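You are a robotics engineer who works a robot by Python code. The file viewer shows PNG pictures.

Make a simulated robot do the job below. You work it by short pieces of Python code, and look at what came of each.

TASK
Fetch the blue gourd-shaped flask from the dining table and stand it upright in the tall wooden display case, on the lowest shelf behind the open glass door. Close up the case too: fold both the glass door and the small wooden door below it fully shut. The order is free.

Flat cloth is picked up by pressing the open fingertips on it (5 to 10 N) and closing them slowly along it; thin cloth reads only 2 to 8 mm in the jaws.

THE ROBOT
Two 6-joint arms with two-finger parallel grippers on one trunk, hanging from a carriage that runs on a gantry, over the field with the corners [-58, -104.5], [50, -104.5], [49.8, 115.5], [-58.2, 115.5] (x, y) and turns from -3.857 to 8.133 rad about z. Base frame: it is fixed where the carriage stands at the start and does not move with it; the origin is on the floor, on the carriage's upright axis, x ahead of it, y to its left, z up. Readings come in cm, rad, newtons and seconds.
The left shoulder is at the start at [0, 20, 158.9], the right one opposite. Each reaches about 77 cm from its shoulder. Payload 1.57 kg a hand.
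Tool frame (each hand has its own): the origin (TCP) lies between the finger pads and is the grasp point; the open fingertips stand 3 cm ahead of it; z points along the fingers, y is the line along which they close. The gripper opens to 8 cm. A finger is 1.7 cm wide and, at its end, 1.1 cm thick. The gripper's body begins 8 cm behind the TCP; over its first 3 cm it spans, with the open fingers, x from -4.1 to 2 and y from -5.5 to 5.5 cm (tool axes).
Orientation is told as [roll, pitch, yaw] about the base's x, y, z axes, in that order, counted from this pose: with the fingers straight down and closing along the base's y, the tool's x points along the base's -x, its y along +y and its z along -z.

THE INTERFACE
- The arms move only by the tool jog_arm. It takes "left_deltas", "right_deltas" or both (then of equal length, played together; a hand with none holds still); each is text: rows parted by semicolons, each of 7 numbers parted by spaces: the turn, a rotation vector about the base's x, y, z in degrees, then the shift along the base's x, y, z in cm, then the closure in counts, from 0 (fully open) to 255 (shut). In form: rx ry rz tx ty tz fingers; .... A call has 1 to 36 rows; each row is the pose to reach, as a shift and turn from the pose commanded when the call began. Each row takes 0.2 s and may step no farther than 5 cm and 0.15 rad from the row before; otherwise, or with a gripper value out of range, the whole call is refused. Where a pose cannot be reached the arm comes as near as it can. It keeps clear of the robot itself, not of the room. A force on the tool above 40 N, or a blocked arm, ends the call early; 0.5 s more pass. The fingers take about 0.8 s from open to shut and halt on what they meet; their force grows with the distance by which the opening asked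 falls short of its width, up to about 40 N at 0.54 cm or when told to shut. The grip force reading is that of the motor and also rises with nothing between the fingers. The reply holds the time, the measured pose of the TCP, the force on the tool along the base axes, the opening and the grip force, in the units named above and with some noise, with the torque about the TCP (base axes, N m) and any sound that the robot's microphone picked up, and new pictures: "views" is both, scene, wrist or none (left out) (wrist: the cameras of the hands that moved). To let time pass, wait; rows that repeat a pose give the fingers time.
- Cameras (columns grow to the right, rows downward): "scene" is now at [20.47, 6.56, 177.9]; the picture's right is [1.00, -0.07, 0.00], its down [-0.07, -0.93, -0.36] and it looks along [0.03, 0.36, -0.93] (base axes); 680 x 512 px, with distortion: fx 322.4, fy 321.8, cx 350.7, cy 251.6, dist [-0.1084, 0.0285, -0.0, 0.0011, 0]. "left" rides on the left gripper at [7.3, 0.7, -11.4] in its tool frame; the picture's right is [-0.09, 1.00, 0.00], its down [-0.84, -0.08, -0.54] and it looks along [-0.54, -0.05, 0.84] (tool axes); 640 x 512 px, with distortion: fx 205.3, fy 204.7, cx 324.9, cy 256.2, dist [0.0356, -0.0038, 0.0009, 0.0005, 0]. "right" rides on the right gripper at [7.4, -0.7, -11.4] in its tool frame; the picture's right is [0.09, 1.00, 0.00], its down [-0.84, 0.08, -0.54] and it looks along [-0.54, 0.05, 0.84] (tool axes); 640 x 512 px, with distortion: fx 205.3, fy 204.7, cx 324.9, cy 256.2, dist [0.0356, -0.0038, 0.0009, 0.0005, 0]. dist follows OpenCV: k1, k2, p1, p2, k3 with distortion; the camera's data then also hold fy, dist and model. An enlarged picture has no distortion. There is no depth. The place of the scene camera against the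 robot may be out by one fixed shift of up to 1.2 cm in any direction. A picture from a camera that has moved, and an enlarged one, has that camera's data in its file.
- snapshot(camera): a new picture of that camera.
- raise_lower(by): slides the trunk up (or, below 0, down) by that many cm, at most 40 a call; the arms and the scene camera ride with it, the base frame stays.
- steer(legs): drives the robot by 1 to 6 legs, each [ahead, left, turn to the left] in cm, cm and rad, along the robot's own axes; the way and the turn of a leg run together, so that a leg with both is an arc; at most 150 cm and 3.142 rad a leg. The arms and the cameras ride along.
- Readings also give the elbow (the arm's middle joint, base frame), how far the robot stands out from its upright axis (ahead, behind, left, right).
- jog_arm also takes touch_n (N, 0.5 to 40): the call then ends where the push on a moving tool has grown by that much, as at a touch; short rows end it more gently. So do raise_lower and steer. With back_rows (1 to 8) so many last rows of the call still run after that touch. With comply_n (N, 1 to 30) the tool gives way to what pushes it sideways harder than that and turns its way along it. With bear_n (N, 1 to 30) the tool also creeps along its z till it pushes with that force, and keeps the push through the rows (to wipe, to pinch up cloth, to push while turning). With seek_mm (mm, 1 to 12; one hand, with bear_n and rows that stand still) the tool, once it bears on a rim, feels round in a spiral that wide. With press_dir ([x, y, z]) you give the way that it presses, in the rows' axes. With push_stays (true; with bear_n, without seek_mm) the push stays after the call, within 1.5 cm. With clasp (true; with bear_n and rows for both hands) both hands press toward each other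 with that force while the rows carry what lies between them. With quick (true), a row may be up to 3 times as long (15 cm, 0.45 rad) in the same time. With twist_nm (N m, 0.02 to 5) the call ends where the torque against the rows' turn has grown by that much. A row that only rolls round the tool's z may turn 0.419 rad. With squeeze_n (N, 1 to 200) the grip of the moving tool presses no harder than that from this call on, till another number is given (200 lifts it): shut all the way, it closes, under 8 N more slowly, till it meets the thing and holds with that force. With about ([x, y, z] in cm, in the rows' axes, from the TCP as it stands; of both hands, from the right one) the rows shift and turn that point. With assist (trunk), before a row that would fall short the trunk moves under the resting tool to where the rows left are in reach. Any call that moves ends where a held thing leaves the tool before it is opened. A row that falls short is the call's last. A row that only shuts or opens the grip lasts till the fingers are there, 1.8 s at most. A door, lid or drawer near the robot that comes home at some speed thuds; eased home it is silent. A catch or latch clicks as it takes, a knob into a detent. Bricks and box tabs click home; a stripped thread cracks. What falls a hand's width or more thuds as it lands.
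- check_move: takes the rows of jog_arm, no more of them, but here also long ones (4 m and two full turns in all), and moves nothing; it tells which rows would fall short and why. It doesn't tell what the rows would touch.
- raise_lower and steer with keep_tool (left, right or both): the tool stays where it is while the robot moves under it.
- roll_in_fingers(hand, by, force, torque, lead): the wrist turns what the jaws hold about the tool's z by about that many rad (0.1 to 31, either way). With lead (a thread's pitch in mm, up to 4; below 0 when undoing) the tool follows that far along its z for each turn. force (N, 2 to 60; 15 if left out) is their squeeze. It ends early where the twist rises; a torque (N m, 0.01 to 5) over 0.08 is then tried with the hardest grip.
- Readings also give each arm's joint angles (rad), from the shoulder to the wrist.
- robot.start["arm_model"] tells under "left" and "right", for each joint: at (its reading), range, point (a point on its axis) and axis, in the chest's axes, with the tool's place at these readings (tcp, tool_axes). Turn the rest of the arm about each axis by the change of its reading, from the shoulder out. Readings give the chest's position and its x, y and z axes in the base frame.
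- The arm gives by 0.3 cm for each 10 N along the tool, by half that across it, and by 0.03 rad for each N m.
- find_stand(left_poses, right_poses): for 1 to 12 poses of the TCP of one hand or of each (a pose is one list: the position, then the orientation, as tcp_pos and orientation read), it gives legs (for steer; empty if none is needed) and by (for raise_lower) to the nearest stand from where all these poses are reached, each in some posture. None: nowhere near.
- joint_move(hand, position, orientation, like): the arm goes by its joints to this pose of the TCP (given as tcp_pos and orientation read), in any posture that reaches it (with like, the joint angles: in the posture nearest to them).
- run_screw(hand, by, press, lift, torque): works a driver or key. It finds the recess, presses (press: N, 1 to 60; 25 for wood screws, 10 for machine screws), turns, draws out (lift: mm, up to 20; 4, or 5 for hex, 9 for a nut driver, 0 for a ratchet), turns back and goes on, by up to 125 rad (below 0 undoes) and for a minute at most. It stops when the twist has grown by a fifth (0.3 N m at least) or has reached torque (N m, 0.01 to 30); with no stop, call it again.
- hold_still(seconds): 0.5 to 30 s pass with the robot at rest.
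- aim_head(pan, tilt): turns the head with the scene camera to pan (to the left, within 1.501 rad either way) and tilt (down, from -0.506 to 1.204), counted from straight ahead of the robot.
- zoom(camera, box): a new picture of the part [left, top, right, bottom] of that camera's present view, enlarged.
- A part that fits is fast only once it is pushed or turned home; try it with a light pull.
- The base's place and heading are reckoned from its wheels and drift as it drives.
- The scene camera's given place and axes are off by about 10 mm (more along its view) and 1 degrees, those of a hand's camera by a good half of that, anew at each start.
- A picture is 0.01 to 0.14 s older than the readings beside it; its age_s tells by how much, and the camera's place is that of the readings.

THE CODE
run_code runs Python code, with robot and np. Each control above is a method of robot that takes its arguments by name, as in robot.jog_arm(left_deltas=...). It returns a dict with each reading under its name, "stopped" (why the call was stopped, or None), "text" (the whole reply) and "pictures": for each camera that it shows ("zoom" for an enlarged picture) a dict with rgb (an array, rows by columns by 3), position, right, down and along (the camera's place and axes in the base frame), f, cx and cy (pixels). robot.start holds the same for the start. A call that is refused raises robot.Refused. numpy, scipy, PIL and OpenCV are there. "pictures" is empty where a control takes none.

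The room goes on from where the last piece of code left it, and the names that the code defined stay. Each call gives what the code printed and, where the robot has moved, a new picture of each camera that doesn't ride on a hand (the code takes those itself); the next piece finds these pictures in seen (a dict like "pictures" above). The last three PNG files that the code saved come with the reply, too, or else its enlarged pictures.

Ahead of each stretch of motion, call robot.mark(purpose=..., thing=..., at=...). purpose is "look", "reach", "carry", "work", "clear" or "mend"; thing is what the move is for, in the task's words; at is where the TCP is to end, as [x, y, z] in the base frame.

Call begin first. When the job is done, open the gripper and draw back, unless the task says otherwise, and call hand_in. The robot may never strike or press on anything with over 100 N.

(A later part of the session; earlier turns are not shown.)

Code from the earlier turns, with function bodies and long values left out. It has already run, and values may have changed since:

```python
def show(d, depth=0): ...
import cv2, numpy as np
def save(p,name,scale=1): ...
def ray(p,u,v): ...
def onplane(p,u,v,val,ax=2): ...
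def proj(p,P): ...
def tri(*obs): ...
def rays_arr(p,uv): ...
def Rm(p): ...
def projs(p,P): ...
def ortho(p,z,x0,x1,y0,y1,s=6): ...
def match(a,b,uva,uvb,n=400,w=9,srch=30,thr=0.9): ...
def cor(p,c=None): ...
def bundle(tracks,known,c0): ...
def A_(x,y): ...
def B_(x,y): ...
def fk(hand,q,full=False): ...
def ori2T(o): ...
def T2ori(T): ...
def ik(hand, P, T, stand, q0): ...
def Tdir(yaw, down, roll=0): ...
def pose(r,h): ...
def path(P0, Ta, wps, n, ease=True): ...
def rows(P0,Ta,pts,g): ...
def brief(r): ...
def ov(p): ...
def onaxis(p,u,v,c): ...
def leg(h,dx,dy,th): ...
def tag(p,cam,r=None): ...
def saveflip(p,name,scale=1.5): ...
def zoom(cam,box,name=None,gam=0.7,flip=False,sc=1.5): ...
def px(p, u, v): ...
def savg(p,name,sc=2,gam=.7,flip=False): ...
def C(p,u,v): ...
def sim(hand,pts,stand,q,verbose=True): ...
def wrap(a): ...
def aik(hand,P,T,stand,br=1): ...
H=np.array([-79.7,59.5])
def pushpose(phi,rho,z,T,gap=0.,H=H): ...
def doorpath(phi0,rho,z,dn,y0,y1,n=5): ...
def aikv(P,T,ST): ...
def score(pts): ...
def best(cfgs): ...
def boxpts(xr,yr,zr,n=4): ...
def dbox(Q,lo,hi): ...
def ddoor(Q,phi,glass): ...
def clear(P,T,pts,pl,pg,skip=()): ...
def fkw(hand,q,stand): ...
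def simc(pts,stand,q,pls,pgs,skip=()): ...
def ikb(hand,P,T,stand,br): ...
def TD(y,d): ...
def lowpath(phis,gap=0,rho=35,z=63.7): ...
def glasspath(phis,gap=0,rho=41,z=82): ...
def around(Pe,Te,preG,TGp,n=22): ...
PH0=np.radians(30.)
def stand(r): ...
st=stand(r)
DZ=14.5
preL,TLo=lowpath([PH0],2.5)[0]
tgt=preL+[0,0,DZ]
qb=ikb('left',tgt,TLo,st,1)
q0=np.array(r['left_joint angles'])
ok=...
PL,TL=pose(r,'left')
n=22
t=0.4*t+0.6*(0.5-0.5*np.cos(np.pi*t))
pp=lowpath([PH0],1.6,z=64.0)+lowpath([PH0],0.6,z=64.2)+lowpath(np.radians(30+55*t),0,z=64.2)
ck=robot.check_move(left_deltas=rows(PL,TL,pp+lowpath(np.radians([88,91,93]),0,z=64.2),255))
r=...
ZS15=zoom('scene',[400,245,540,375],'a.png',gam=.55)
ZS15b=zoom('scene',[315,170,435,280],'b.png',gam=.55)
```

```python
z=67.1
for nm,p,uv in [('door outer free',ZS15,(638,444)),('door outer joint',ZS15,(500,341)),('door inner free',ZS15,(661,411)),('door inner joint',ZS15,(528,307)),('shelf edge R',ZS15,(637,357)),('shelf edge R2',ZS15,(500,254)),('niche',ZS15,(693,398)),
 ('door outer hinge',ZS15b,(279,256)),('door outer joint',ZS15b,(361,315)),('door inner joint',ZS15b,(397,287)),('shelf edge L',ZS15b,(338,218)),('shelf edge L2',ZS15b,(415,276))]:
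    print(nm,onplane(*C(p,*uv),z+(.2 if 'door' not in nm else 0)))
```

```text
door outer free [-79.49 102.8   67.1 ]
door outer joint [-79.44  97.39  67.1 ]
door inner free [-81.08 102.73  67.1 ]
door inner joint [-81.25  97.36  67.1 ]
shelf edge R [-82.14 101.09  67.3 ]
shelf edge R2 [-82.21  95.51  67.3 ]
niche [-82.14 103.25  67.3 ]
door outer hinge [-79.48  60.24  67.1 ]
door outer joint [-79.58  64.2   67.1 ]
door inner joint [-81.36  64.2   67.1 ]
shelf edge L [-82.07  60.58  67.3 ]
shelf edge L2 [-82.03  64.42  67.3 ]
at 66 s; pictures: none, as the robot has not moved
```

```python
H[:]=[-79.6,59.1];PG0=np.radians(-.4)
PL,TL=pose(r,'left');st=stand(r)
preG,TGp=glasspath([PG0],2.5,rho=41.3)[0]
pp=path(PL,TL,[([-62,86.5,70.5],TD(168,18)),([-43,73,78],TD(196,7)),([-28,62.5,82],TD(204,3)),([-28,55.3,82],TD(194,3)),(preG,TGp)],22)
q=np.array(r['left_joint angles']);mins=[]
for P,T in pp:
    q,e,p=ik('left',P,T,st,q);c=clear(P,T,p,np.pi/2,PG0);mins.append((round(e,2),c['glass'][0],c['chair'][0]))
print(mins)
ck=robot.check_move(left_deltas=rows(PL,TL,pp,255));print(ck['text'])
if 'every row' in ck['text']:
    robot.mark(purpose='reach',thing='glass door',at=list(map(float,preG)))
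    r=robot.jog_arm(left_deltas=rows(PL,TL,pp,255),views='wrist');print(r['text'])
    L16=tag(r['pictures']['left'],'left');savg(L16,'b.png',flip=True,sc=1.5)
```

```text
[(np.float64(0.0), 19.9, 21.9), (np.float64(0.0), 19.3, 21.9), (np.float64(0.0), 18.5, 21.9), (np.float64(0.0), 17.7, 21.9), (np.float64(0.0), 16.7, 21.9), (np.float64(0.0), 16.1, 21.9), (np.float64(0.0), 15.7, 21.6), (np.float64(0.0), 15.5, 20.0), (np.float64(0.0), 14.2, 19.3), (np.float64(0.0), 12.5, 19.5), (np.float64(0.0), 10.7, 20.8), (np.float64(0.0), 9.2, 21.6), (np.float64(0.0), 7.0, 21.3), (np.float64(0.0), 5.0, 17.3), (np.float64(0.0), 5.0, 14.4), (np.float64(0.0), 5.2, 13.3), (np.float64(0.0), 4.8, 12.6), (np.float64(0.0), 5.6, 12.1), (np.float64(0.0), 5.2, 12.3), (np.float64(0.0), 3.7, 14.0), (np.float64(0.0), 2.6, 16.3), (np.float64(0.0), 2.5, 18.7)]
every row is in reach
time_s: 70.6
left_tcp_pos: [-35.15, 55.16, 81.87]
left_orientation: [0.076, -1.521, 3.043]
left_wrist_force: [-0.4, -0.8, 0.3]
left_moment: [0.0, 0.02, 0.03]
left_opening: 0.03
left_finger_force: 30.2
left_joint angles: [1.386, 0.367, 0.0, 1.639, -1.583, 1.663, 1.998]
left_elbow: [-14.27, 77.57, 76.26]
right_tcp_pos: [-52.14, 122.09, 72.44]
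right_orientation: [0.008, -1.362, -2.909]
right_wrist_force: [-0.9, -0.2, 0.3]
right_moment: [0.02, 0.01, 0.01]
right_opening: 6.76
right_finger_force: 0.1
right_joint angles: [-0.159, -0.698, 0.0, 2.372, -0.475, -0.347, 0.485]
right_elbow: [-9.0, 136.68, 77.97]
left joints allow a turn about the tool's z of: [4.887, -0.873]
trunk travel left (down, up): [-3.1, 60.5]
robot x, y, heading: [-19.46, 110.75, -2.899]
stands out: [31.9, 23.0, 61.3, 27.6]
chest position: [-19.72, 110.8, 103.28]
chest axes: [[-0.9703, -0.2419, -0.0001], [0.2419, -0.9703, 0.0], [0.0, 0.0, 1.0]]
head pan, tilt: [0.552, 0.998]
at 71 s; pictures: scene, b.png
```

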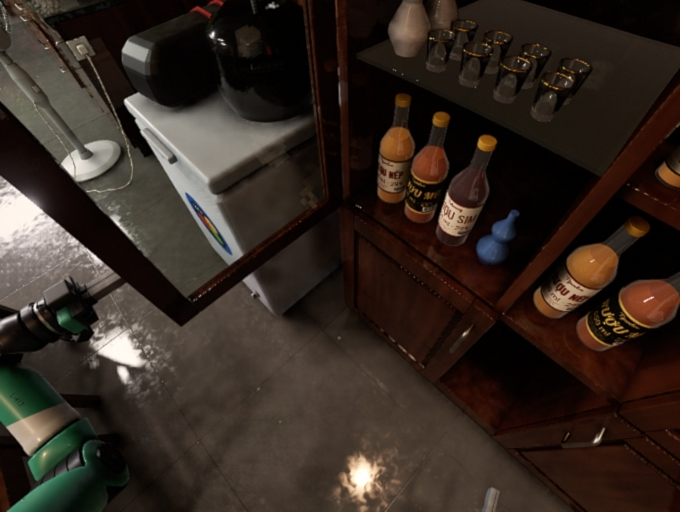

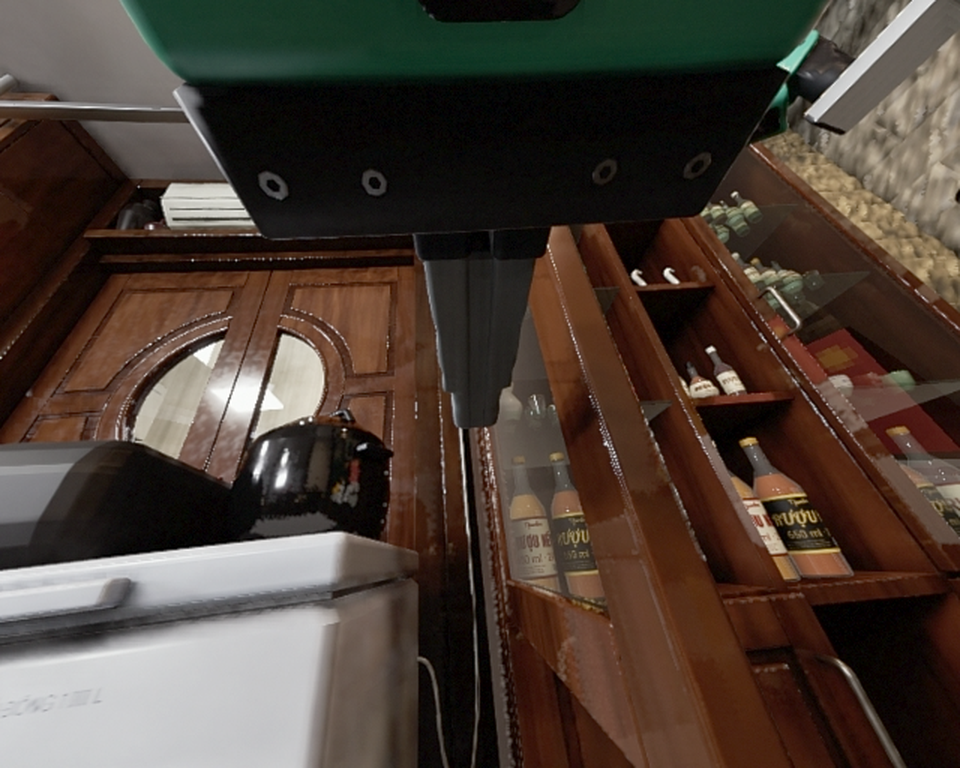

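```python
PL,TL=pose(r,'left');TL=TGp
n=33;t=np.arange(1,n+1)/n;t=0.25*t+0.75*(0.5-0.5*np.cos(np.pi*t))
pp=glasspath([PG0],1.6,rho=41.3)+glasspath([PG0],.6,rho=41.3)+glasspath(np.radians(-.4+86.4*t),0,rho=41.3)
ck=robot.check_move(left_deltas=rows(PL,TL,pp,255));print(ck['text'])
if 'every row' in ck['text']:
    robot.mark(purpose='work',thing='glass door',at=list(map(float,pp[-1][0])))
    r=robot.jog_arm(left_deltas=rows(PL,TL,pp,255),views='wrist');print(r['text'])
    L17=tag(r['pictures']['left'],'left');savg(L17,'b.png',flip=True,sc=1.5)
```

```text
every row is in reach
time_s: 78.1
left_tcp_pos: [-73.64, 99.1, 82.29]
left_orientation: [0.027, -1.52, 2.744]
left_wrist_force: [-0.8, 0.5, -0.2]
left_moment: [-0.02, 0.0, 0.03]
left_opening: 0.03
left_finger_force: 30.5
left_joint angles: [-0.236, 0.407, 0.0, 1.587, -2.428, 0.6, 2.501]
left_elbow: [-30.0, 91.07, 76.68]
right_tcp_pos: [-52.16, 122.08, 72.44]
right_orientation: [0.008, -1.362, -2.909]
right_wrist_force: [0.5, -0.7, 0.1]
right_moment: [-0.03, 0.0, 0.02]
right_opening: 6.76
right_finger_force: 0.0
right_joint angles: [-0.157, -0.698, 0.0, 2.372, -0.475, -0.347, 0.485]
right_elbow: [-9.0, 136.68, 77.97]
left joints allow a turn about the tool's z of: [5.411, -0.524]
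trunk travel left (down, up): [-3.1, 60.5]
robot x, y, heading: [-19.46, 110.74, -2.899]
stands out: [58.3, 23.0, 27.6, 27.6]
chest position: [-19.73, 110.79, 103.28]
chest axes: [[-0.9703, -0.2419, 0.0], [0.2419, -0.9703, 0.0], [0.0, 0.0, 1.0]]
head pan, tilt: [0.552, 0.998]
heard: click
at 78 s; pictures: scene, b.png
```

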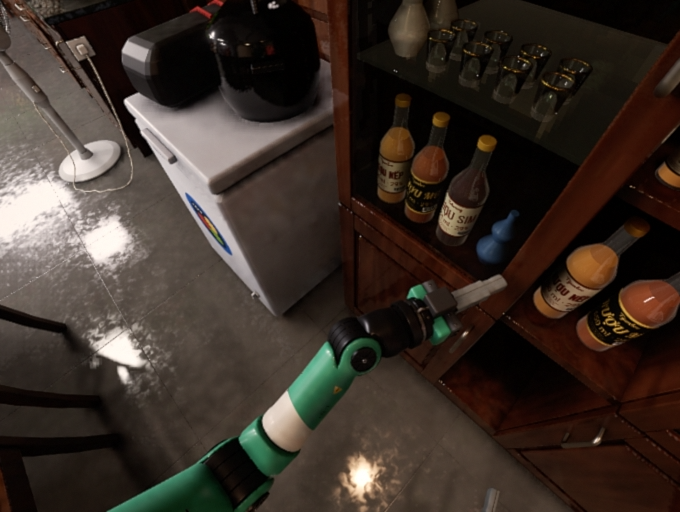

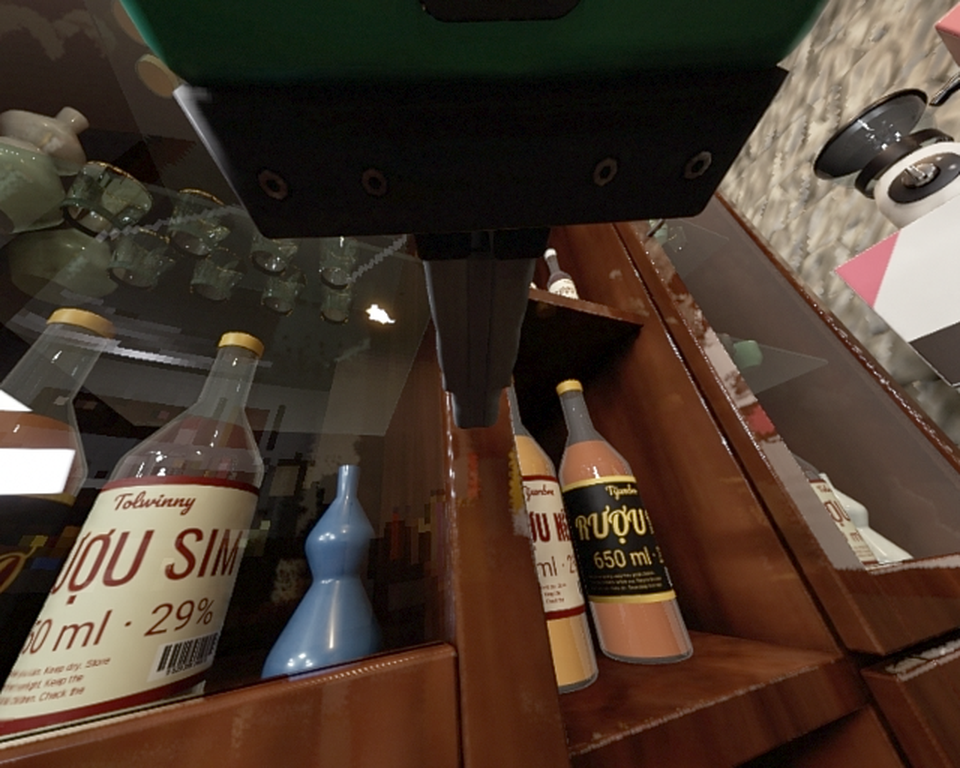

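```python
ZS18=zoom('scene',[440,255,550,365],'a.png',gam=.55)
ZR18=zoom('right',[350,110,480,240],'c.png',gam=.55,flip=True)
```

```text
at 78 s; pictures: a.png, c.png
```

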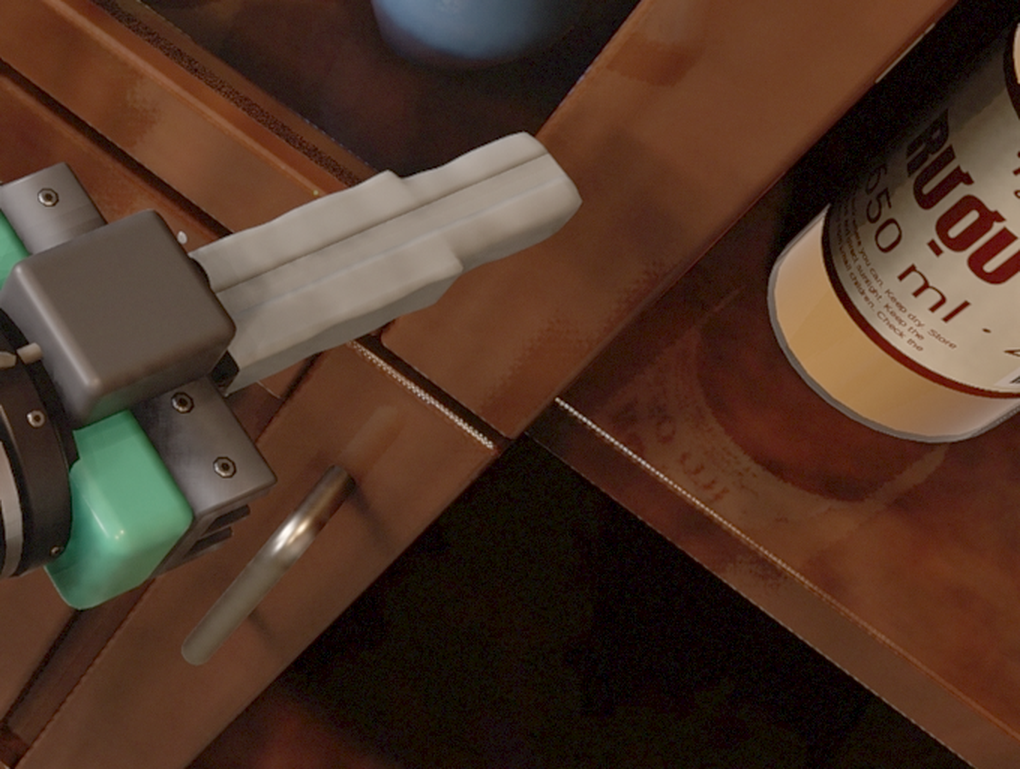

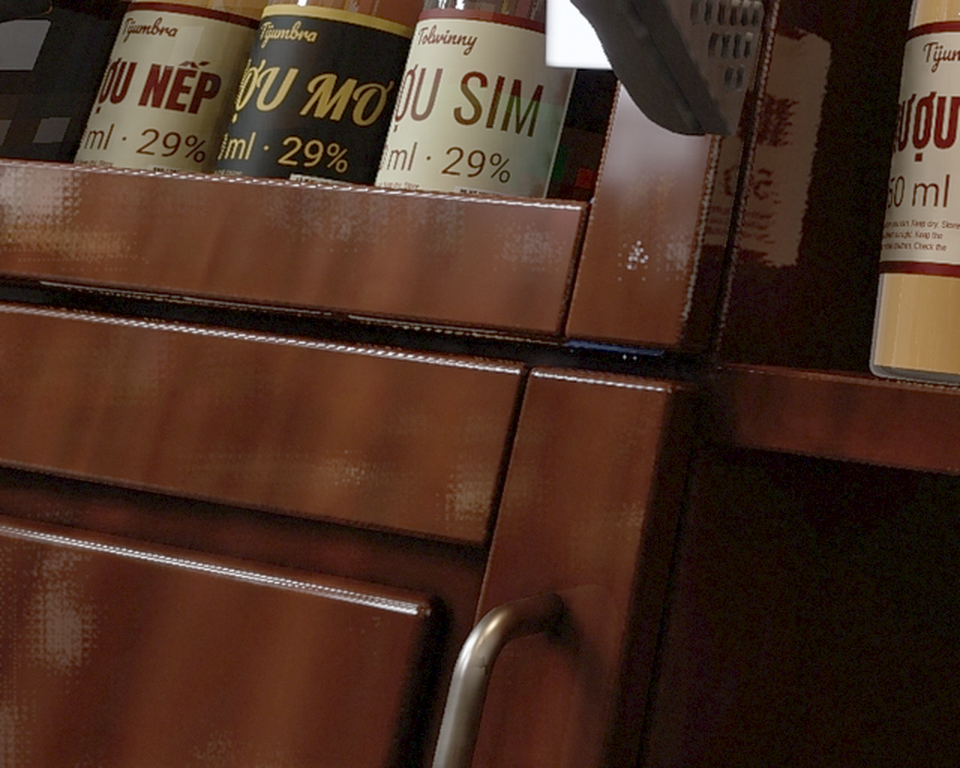

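```python
PL,TL=pp[-1]
pb=path(PL,TL,[([-57,90,81],TD(166,5))],8)
g=[220,180,140,100,60,30,0,0]
ck=robot.check_move(left_deltas=rows(PL,TL,pb,g));print(ck['text'])
if 'every row' in ck['text']:
    robot.mark(purpose='clear',thing='glass door',at=[-57,90,81])
    r=robot.jog_arm(left_deltas=rows(PL,TL,pb,g),right_deltas='; '.join(['0 0 0 0 0 0 0']*8),views='wrist');print(r['text'])
    savg(r['pictures']['left'],'b.png',flip=True,sc=1.5)
    ZS19=zoom('scene',[320,80,620,380],'a.png',gam=.6)
```

```text
every row is in reach
time_s: 80.3
left_tcp_pos: [-57.19, 90.09, 81.18]
left_orientation: [0.062, -1.485, 2.829]
left_wrist_force: [-0.3, -0.3, -0.7]
left_moment: [-0.02, -0.01, 0.02]
left_opening: 8.02
left_finger_force: 0.1
left_joint angles: [0.077, -0.101, 0.0, 2.262, -2.356, 0.862, 2.506]
left_elbow: [-15.27, 91.44, 72.73]
right_tcp_pos: [-52.16, 122.09, 72.44]
right_orientation: [0.008, -1.362, -2.909]
right_wrist_force: [0.2, 0.1, 0.4]
right_moment: [-0.05, -0.03, 0.03]
right_opening: 8.02
right_finger_force: 0.0
right_joint angles: [-0.159, -0.698, 0.0, 2.372, -0.475, -0.347, 0.485]
right_elbow: [-9.0, 136.68, 77.97]
left joints allow a turn about the tool's z of: [5.411, -0.349]
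right joints allow a turn about the tool's z of: [2.618, -3.491]
trunk travel left (down, up): [-3.1, 60.5]
robot x, y, heading: [-19.46, 110.74, -2.899]
stands out: [46.5, 23.0, 27.4, 27.7]
chest position: [-19.73, 110.8, 103.28]
chest axes: [[-0.9703, -0.2419, 0.0001], [0.2419, -0.9703, -0.0001], [0.0001, -0.0001, 1.0]]
head pan, tilt: [0.552, 0.998]
at 80 s; pictures: scene, b.png, a.png
```

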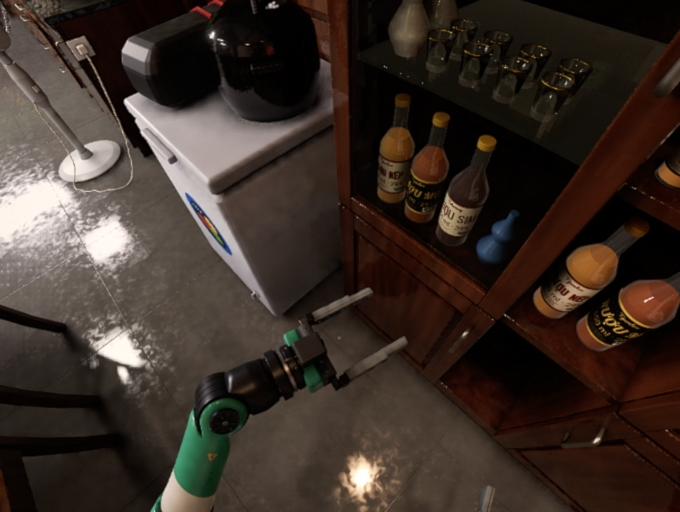

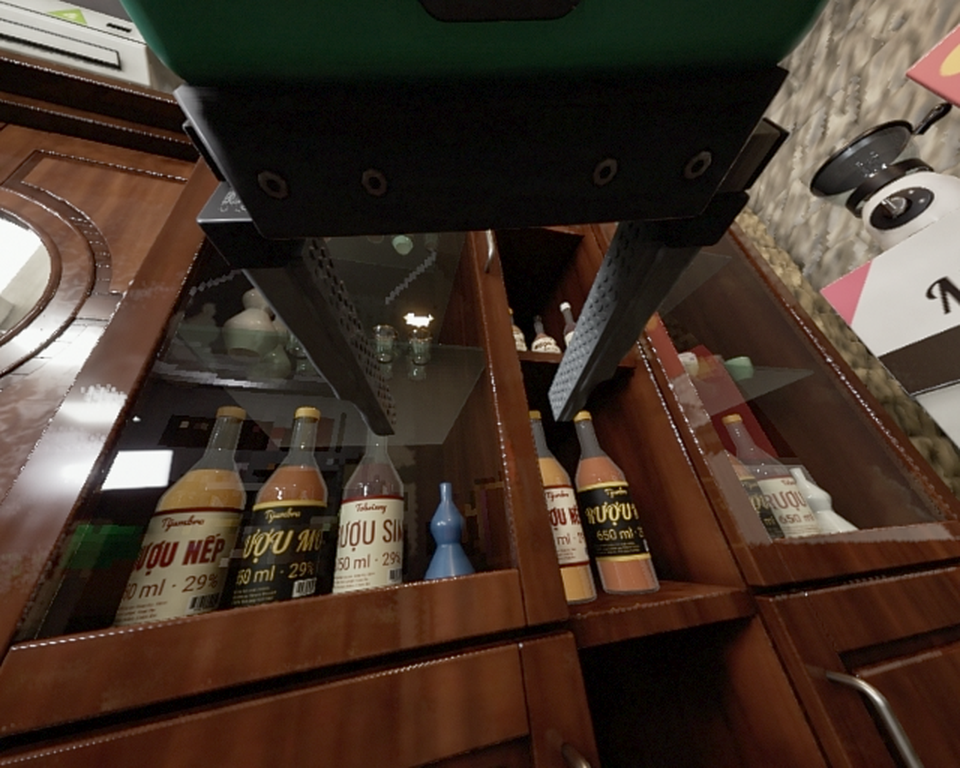

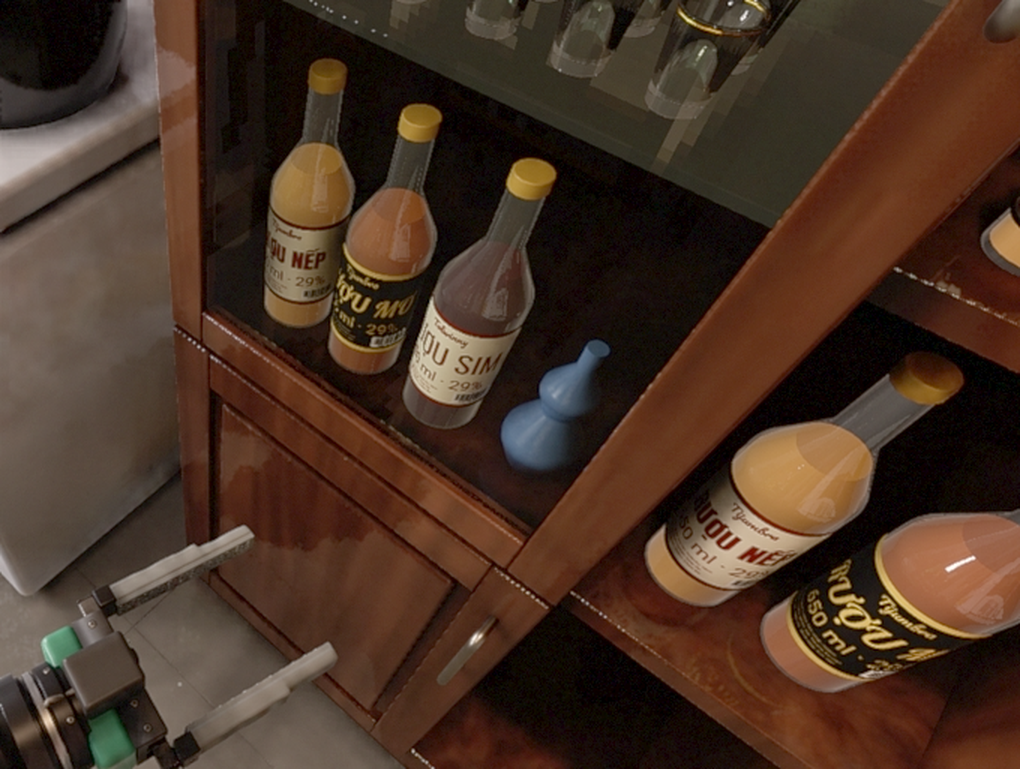

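Request:
hand_in()

```text
Handed in.
```

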